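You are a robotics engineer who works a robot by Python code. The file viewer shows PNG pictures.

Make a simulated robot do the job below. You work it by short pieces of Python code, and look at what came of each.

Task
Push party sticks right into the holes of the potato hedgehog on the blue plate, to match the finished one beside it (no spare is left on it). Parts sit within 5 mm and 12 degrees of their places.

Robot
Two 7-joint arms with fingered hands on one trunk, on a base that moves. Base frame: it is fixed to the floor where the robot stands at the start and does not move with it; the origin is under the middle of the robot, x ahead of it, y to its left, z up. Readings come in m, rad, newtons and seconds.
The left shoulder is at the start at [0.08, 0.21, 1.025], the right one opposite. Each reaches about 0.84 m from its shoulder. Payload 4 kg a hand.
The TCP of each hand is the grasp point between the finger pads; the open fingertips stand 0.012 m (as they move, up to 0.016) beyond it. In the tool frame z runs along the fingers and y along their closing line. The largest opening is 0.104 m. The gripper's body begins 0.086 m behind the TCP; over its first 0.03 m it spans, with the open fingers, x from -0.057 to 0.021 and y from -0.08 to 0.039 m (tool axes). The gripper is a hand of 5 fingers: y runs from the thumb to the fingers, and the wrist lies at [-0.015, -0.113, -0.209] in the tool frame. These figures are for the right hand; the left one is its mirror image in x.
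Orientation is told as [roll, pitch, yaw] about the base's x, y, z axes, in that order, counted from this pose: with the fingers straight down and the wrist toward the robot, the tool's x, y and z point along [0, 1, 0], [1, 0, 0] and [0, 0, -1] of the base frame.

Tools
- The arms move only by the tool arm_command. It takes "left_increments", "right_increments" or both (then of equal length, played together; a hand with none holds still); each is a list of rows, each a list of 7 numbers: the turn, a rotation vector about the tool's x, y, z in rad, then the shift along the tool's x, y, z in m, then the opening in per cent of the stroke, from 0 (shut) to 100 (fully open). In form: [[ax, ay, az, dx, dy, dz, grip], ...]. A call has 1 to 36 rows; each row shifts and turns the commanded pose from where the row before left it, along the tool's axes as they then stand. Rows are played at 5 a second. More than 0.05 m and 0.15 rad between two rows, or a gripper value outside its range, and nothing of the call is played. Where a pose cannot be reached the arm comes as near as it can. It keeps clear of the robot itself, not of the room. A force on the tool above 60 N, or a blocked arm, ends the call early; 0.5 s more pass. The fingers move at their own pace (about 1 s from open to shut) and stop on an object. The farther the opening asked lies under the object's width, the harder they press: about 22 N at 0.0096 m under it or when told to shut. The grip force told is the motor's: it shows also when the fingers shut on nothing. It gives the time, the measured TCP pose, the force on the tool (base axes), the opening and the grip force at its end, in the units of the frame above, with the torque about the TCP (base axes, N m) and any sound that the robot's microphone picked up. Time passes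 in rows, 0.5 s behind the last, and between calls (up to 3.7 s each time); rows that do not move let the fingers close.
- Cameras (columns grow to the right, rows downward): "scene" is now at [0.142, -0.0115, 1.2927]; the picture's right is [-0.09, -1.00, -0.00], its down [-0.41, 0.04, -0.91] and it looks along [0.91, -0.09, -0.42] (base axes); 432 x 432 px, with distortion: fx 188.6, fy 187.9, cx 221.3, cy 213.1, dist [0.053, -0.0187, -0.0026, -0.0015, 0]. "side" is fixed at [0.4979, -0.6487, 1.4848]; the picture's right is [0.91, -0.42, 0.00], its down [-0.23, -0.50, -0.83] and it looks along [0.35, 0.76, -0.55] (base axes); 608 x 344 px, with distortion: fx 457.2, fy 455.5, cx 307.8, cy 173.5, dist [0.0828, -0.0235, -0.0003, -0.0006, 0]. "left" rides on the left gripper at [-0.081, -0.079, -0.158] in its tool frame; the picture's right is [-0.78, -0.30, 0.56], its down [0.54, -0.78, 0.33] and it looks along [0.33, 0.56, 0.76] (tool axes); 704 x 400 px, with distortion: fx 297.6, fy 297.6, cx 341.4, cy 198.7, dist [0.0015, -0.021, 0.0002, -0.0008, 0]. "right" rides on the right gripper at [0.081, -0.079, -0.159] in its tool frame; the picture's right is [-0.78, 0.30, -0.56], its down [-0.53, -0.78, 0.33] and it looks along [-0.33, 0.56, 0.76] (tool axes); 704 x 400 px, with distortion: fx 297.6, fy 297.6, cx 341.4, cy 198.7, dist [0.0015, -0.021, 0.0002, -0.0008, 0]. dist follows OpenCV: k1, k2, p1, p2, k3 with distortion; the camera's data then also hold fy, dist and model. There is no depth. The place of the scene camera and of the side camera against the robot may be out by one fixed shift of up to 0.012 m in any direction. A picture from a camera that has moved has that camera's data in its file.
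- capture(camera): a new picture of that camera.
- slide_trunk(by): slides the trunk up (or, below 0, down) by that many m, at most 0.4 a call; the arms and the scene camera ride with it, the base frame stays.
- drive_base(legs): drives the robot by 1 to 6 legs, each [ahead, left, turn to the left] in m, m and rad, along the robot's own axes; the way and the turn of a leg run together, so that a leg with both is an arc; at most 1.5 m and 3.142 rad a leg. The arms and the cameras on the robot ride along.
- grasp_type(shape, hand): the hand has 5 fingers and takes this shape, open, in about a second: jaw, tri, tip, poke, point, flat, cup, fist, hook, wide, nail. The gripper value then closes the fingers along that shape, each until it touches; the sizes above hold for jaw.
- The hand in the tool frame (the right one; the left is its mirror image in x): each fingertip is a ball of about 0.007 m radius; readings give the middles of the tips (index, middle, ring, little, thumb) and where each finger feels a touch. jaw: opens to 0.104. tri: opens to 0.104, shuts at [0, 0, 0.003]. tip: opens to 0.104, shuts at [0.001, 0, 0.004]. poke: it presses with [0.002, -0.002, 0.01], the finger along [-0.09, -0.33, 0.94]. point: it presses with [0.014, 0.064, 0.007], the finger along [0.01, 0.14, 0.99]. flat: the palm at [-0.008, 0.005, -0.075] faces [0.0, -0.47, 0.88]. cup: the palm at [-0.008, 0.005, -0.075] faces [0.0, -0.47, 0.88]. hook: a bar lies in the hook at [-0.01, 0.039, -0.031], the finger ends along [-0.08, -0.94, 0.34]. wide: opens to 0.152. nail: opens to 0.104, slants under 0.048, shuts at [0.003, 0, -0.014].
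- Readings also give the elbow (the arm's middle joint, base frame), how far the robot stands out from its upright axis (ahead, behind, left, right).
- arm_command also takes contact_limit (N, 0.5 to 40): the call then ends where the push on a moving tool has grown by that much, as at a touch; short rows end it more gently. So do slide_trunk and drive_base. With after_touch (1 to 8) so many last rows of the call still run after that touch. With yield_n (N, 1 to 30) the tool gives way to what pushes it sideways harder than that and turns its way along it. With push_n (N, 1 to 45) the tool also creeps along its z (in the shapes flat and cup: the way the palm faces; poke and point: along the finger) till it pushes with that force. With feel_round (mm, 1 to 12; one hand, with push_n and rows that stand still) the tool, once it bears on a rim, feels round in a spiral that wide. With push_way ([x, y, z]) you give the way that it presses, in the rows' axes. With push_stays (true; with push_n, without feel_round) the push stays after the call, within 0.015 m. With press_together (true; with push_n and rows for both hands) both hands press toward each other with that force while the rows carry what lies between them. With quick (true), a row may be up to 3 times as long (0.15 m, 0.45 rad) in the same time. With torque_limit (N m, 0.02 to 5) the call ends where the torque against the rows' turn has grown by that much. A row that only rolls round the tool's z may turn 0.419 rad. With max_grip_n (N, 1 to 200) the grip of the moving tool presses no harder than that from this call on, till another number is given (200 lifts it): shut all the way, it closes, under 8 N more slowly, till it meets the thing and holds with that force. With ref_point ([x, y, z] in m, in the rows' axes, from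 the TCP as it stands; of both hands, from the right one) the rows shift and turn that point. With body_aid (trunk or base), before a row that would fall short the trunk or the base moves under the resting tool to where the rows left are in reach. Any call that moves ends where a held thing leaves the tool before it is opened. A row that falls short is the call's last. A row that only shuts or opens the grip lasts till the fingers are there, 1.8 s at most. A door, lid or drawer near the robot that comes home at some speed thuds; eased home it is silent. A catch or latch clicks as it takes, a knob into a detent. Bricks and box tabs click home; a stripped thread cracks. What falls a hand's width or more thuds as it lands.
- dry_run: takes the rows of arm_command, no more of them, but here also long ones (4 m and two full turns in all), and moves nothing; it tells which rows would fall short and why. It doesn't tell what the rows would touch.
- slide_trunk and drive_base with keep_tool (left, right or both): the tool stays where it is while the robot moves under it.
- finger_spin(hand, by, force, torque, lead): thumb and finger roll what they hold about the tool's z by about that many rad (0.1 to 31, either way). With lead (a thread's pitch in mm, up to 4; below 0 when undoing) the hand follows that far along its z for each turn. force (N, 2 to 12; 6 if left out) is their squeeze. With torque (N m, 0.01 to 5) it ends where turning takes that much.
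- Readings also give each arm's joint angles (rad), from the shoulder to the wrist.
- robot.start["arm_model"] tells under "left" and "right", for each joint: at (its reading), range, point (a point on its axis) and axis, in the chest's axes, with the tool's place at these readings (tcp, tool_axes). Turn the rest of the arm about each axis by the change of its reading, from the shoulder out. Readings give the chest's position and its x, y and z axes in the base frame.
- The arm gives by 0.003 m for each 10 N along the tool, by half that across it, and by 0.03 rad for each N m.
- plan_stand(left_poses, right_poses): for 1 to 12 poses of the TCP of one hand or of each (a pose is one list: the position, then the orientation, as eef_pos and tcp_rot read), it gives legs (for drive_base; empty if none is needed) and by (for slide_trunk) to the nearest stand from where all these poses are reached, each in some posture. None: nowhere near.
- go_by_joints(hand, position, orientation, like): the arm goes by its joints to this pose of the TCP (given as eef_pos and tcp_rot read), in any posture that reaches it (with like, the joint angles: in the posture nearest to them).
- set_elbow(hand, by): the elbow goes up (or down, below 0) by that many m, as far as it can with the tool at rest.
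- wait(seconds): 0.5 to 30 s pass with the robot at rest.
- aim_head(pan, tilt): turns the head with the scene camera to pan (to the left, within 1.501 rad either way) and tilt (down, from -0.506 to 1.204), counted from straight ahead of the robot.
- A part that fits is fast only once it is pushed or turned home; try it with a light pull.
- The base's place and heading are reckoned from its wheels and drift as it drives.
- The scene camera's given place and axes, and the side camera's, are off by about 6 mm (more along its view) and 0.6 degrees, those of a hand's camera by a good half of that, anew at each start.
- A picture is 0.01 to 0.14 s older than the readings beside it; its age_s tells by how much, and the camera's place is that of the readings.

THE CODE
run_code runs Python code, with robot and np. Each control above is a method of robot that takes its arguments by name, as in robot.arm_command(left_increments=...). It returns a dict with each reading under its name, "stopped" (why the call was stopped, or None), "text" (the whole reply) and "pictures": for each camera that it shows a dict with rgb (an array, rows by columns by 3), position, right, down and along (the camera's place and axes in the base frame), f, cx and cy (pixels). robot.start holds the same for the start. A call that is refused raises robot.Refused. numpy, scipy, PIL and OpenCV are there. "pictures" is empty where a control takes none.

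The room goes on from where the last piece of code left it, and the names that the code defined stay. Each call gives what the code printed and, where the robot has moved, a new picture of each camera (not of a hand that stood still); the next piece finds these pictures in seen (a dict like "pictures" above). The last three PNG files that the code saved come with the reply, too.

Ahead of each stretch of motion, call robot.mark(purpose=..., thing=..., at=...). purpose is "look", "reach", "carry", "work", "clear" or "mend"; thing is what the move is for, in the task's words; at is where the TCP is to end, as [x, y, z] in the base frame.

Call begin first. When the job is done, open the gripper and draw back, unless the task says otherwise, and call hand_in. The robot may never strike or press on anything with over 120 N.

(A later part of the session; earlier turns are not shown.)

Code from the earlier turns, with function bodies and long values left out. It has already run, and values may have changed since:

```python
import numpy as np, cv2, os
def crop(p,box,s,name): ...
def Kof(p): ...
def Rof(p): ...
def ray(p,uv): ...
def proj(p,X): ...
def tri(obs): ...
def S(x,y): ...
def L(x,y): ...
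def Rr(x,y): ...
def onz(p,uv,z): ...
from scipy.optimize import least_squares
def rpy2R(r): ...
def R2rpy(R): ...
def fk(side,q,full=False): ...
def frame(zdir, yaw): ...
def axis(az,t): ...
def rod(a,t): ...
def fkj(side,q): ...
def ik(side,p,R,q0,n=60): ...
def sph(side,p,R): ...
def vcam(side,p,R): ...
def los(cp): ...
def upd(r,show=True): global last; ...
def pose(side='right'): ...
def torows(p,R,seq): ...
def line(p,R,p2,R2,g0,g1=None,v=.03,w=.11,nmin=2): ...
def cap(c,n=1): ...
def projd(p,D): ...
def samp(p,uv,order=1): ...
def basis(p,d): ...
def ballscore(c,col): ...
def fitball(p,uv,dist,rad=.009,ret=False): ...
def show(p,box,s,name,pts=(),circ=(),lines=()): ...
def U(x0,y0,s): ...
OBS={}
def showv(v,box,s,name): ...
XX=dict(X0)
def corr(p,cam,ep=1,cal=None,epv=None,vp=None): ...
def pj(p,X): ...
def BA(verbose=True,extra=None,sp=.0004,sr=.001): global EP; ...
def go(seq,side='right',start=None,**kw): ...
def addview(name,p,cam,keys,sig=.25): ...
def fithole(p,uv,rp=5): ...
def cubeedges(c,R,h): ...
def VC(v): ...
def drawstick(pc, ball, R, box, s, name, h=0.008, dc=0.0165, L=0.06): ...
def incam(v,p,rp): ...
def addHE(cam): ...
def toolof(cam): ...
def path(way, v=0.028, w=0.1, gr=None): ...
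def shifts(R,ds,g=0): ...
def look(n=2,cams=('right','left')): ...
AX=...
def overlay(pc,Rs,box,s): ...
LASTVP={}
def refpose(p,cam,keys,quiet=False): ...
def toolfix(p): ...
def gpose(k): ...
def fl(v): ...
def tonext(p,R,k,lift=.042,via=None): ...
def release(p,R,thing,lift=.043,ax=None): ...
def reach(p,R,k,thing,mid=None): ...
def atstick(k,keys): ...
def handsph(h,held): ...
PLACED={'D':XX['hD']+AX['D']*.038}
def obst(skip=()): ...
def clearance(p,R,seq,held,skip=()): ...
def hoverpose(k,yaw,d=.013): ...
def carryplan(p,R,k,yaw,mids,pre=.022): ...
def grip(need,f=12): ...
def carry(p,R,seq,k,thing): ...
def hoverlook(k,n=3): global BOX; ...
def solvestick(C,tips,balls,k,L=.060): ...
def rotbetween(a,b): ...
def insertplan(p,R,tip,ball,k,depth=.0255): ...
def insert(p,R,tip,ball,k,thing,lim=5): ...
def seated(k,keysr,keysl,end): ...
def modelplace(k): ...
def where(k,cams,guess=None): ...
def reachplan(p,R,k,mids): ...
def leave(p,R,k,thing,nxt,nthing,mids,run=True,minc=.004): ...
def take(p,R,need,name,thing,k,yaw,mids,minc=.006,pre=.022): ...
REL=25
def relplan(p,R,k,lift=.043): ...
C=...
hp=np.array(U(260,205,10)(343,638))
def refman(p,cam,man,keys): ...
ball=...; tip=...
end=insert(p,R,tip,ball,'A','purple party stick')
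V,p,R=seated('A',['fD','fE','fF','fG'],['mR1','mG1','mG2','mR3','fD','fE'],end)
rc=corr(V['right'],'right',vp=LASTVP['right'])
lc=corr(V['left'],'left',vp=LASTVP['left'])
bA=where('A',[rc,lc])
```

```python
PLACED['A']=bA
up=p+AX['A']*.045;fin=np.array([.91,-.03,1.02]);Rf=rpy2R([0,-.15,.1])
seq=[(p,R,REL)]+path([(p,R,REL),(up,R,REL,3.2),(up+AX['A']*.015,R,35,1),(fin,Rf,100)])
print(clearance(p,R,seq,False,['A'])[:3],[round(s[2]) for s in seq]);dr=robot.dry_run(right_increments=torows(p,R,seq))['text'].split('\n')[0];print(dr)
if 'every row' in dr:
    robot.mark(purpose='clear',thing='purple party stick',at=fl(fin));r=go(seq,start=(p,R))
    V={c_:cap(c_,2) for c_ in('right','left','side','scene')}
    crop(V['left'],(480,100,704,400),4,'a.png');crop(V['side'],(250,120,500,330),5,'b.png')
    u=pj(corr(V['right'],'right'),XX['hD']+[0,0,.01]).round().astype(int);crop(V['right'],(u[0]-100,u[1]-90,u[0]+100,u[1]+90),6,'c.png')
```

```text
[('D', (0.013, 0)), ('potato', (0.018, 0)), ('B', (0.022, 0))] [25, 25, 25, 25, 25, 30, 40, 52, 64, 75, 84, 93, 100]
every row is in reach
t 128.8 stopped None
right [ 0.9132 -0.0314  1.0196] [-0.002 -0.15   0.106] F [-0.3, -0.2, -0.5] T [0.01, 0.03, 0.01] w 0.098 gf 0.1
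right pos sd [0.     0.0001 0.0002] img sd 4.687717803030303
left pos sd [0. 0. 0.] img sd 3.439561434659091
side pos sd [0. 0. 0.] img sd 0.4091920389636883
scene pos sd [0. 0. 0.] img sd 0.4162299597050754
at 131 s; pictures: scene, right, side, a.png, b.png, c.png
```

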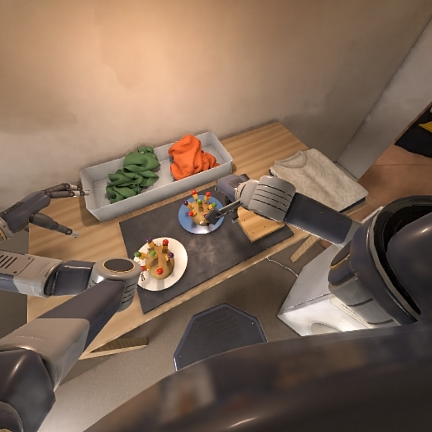

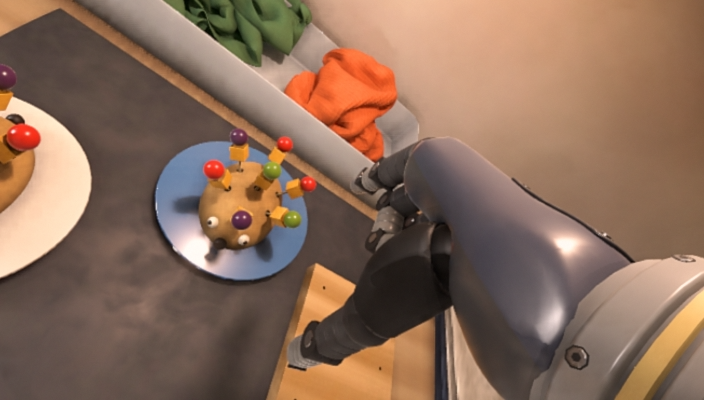

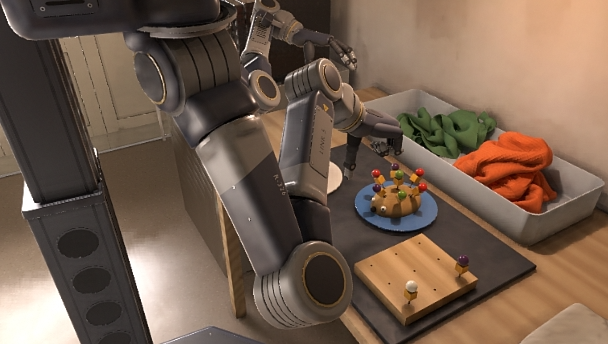

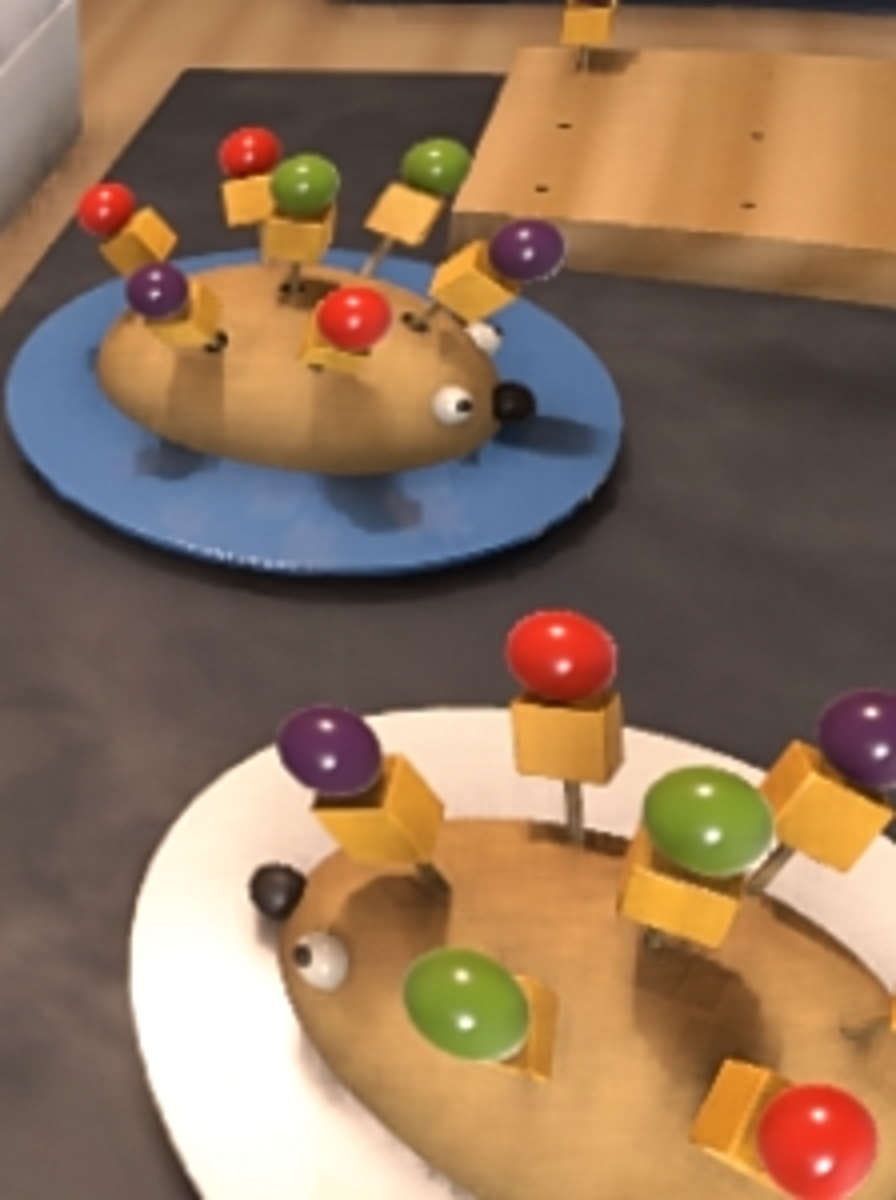

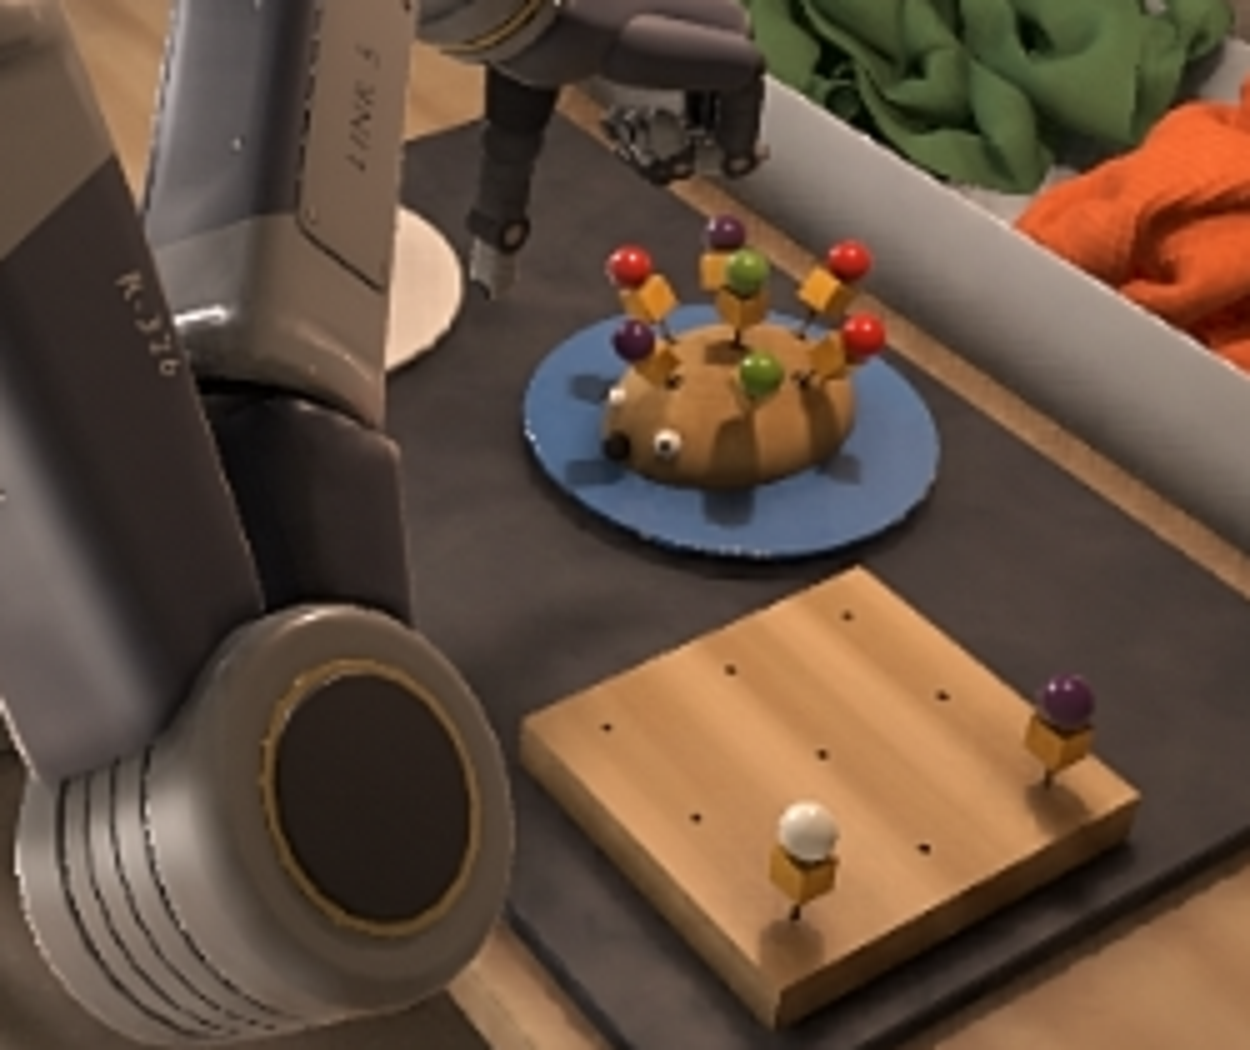

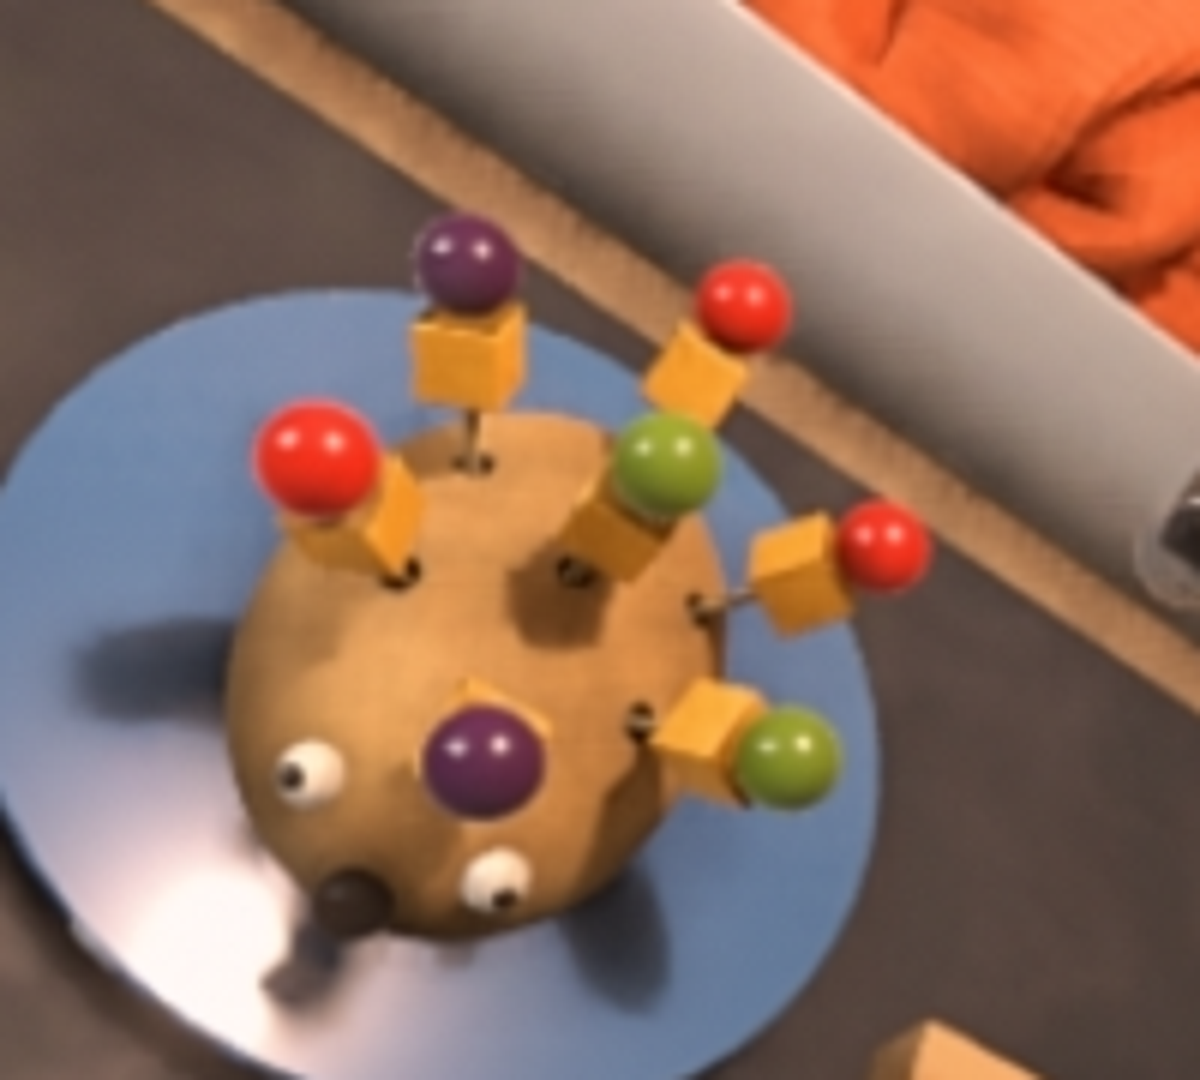

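```python
V={c_:cap(c_,2) for c_ in('right','left','side')}
for k in PLACED: XX['f'+k]=PLACED[k]
rc=refpose(V['right'],'right',['fD','fE','fF','fG','mR1']);lc=refpose(V['left'],'left',['mR1','mG1','mG2','mR3','fD','fE']);sc_=corr(V['side'],'side')
for k in 'ABCDEFG': where(k,[rc,lc,sc_],PLACED[k])
for k in('p3','w'): print(k,(fitball(sc_,pj(sc_,XX[k]),.85)[0]-OBS[k,'s0']).round(1))
```

```text
right pos sd [0. 0. 0.] img sd 4.0020679450757575
left pos sd [0. 0. 0.] img sd 1.5828622159090908
side pos sd [0. 0. 0.] img sd 0.4066189501733986
right pose fix [ 1.5  0.4 -0.8  0.5  0.2 -1.7] {'fD': 0.6, 'fE': 0.3, 'fF': 1.1, 'fG': 0.9, 'mR1': 0.1}
left pose fix [ 0.3 -0.2  0.1 -0.5 -0.4 -0.7] {'mR1': 0.1, 'mG1': 0.2, 'mG2': 0.1, 'mR3': 0.1, 'fD': 0.2, 'fE': 0.2}
A fruit [0.9615 0.0211 0.909 ] [0.7, 0.6, 0.5] vs model mm [-1.5  0.7 -3.1] out 0.0386 angle 3.9
B fruit [ 0.9967 -0.0214  0.9102] [0.6, 0.2, 0.4] vs model mm [-1.7 -1.7 -0. ] out 0.04 angle 2.7
C fruit [ 1.0518 -0.0162  0.9108] [0.3, 0.5, 0.5] vs model mm [ 1.9 -0.4 -0.3] out 0.0401 angle 2.0
D fruit [1.0193 0.0266 0.9253] [0.4, 0.3, 0.4] vs model mm [-1.2  0.9 -1.1] out 0.0391 angle 1.6
E fruit [0.9888 0.0698 0.9103] [0.3, 0.2, 0.3] vs model mm [-1.8  1.5 -1.6] out 0.0406 angle 3.0
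F fruit [1.0431 0.0744 0.9101] [0.1, 0.1, 0.2] vs model mm [ 0.7  1.4 -1.2] out 0.0401 angle 2.5
G fruit [1.0789 0.0327 0.9113] [0.2, 0.1, 0.1] vs model mm [ 1.3  1.2 -0.3] out 0.0402 angle 2.2
p3 [-0.1  2.1]
w [-0.2  0.1]
at 134 s; pictures: none, as the robot has not moved
```

Request:
hand_in()

```text
Handed in.
```

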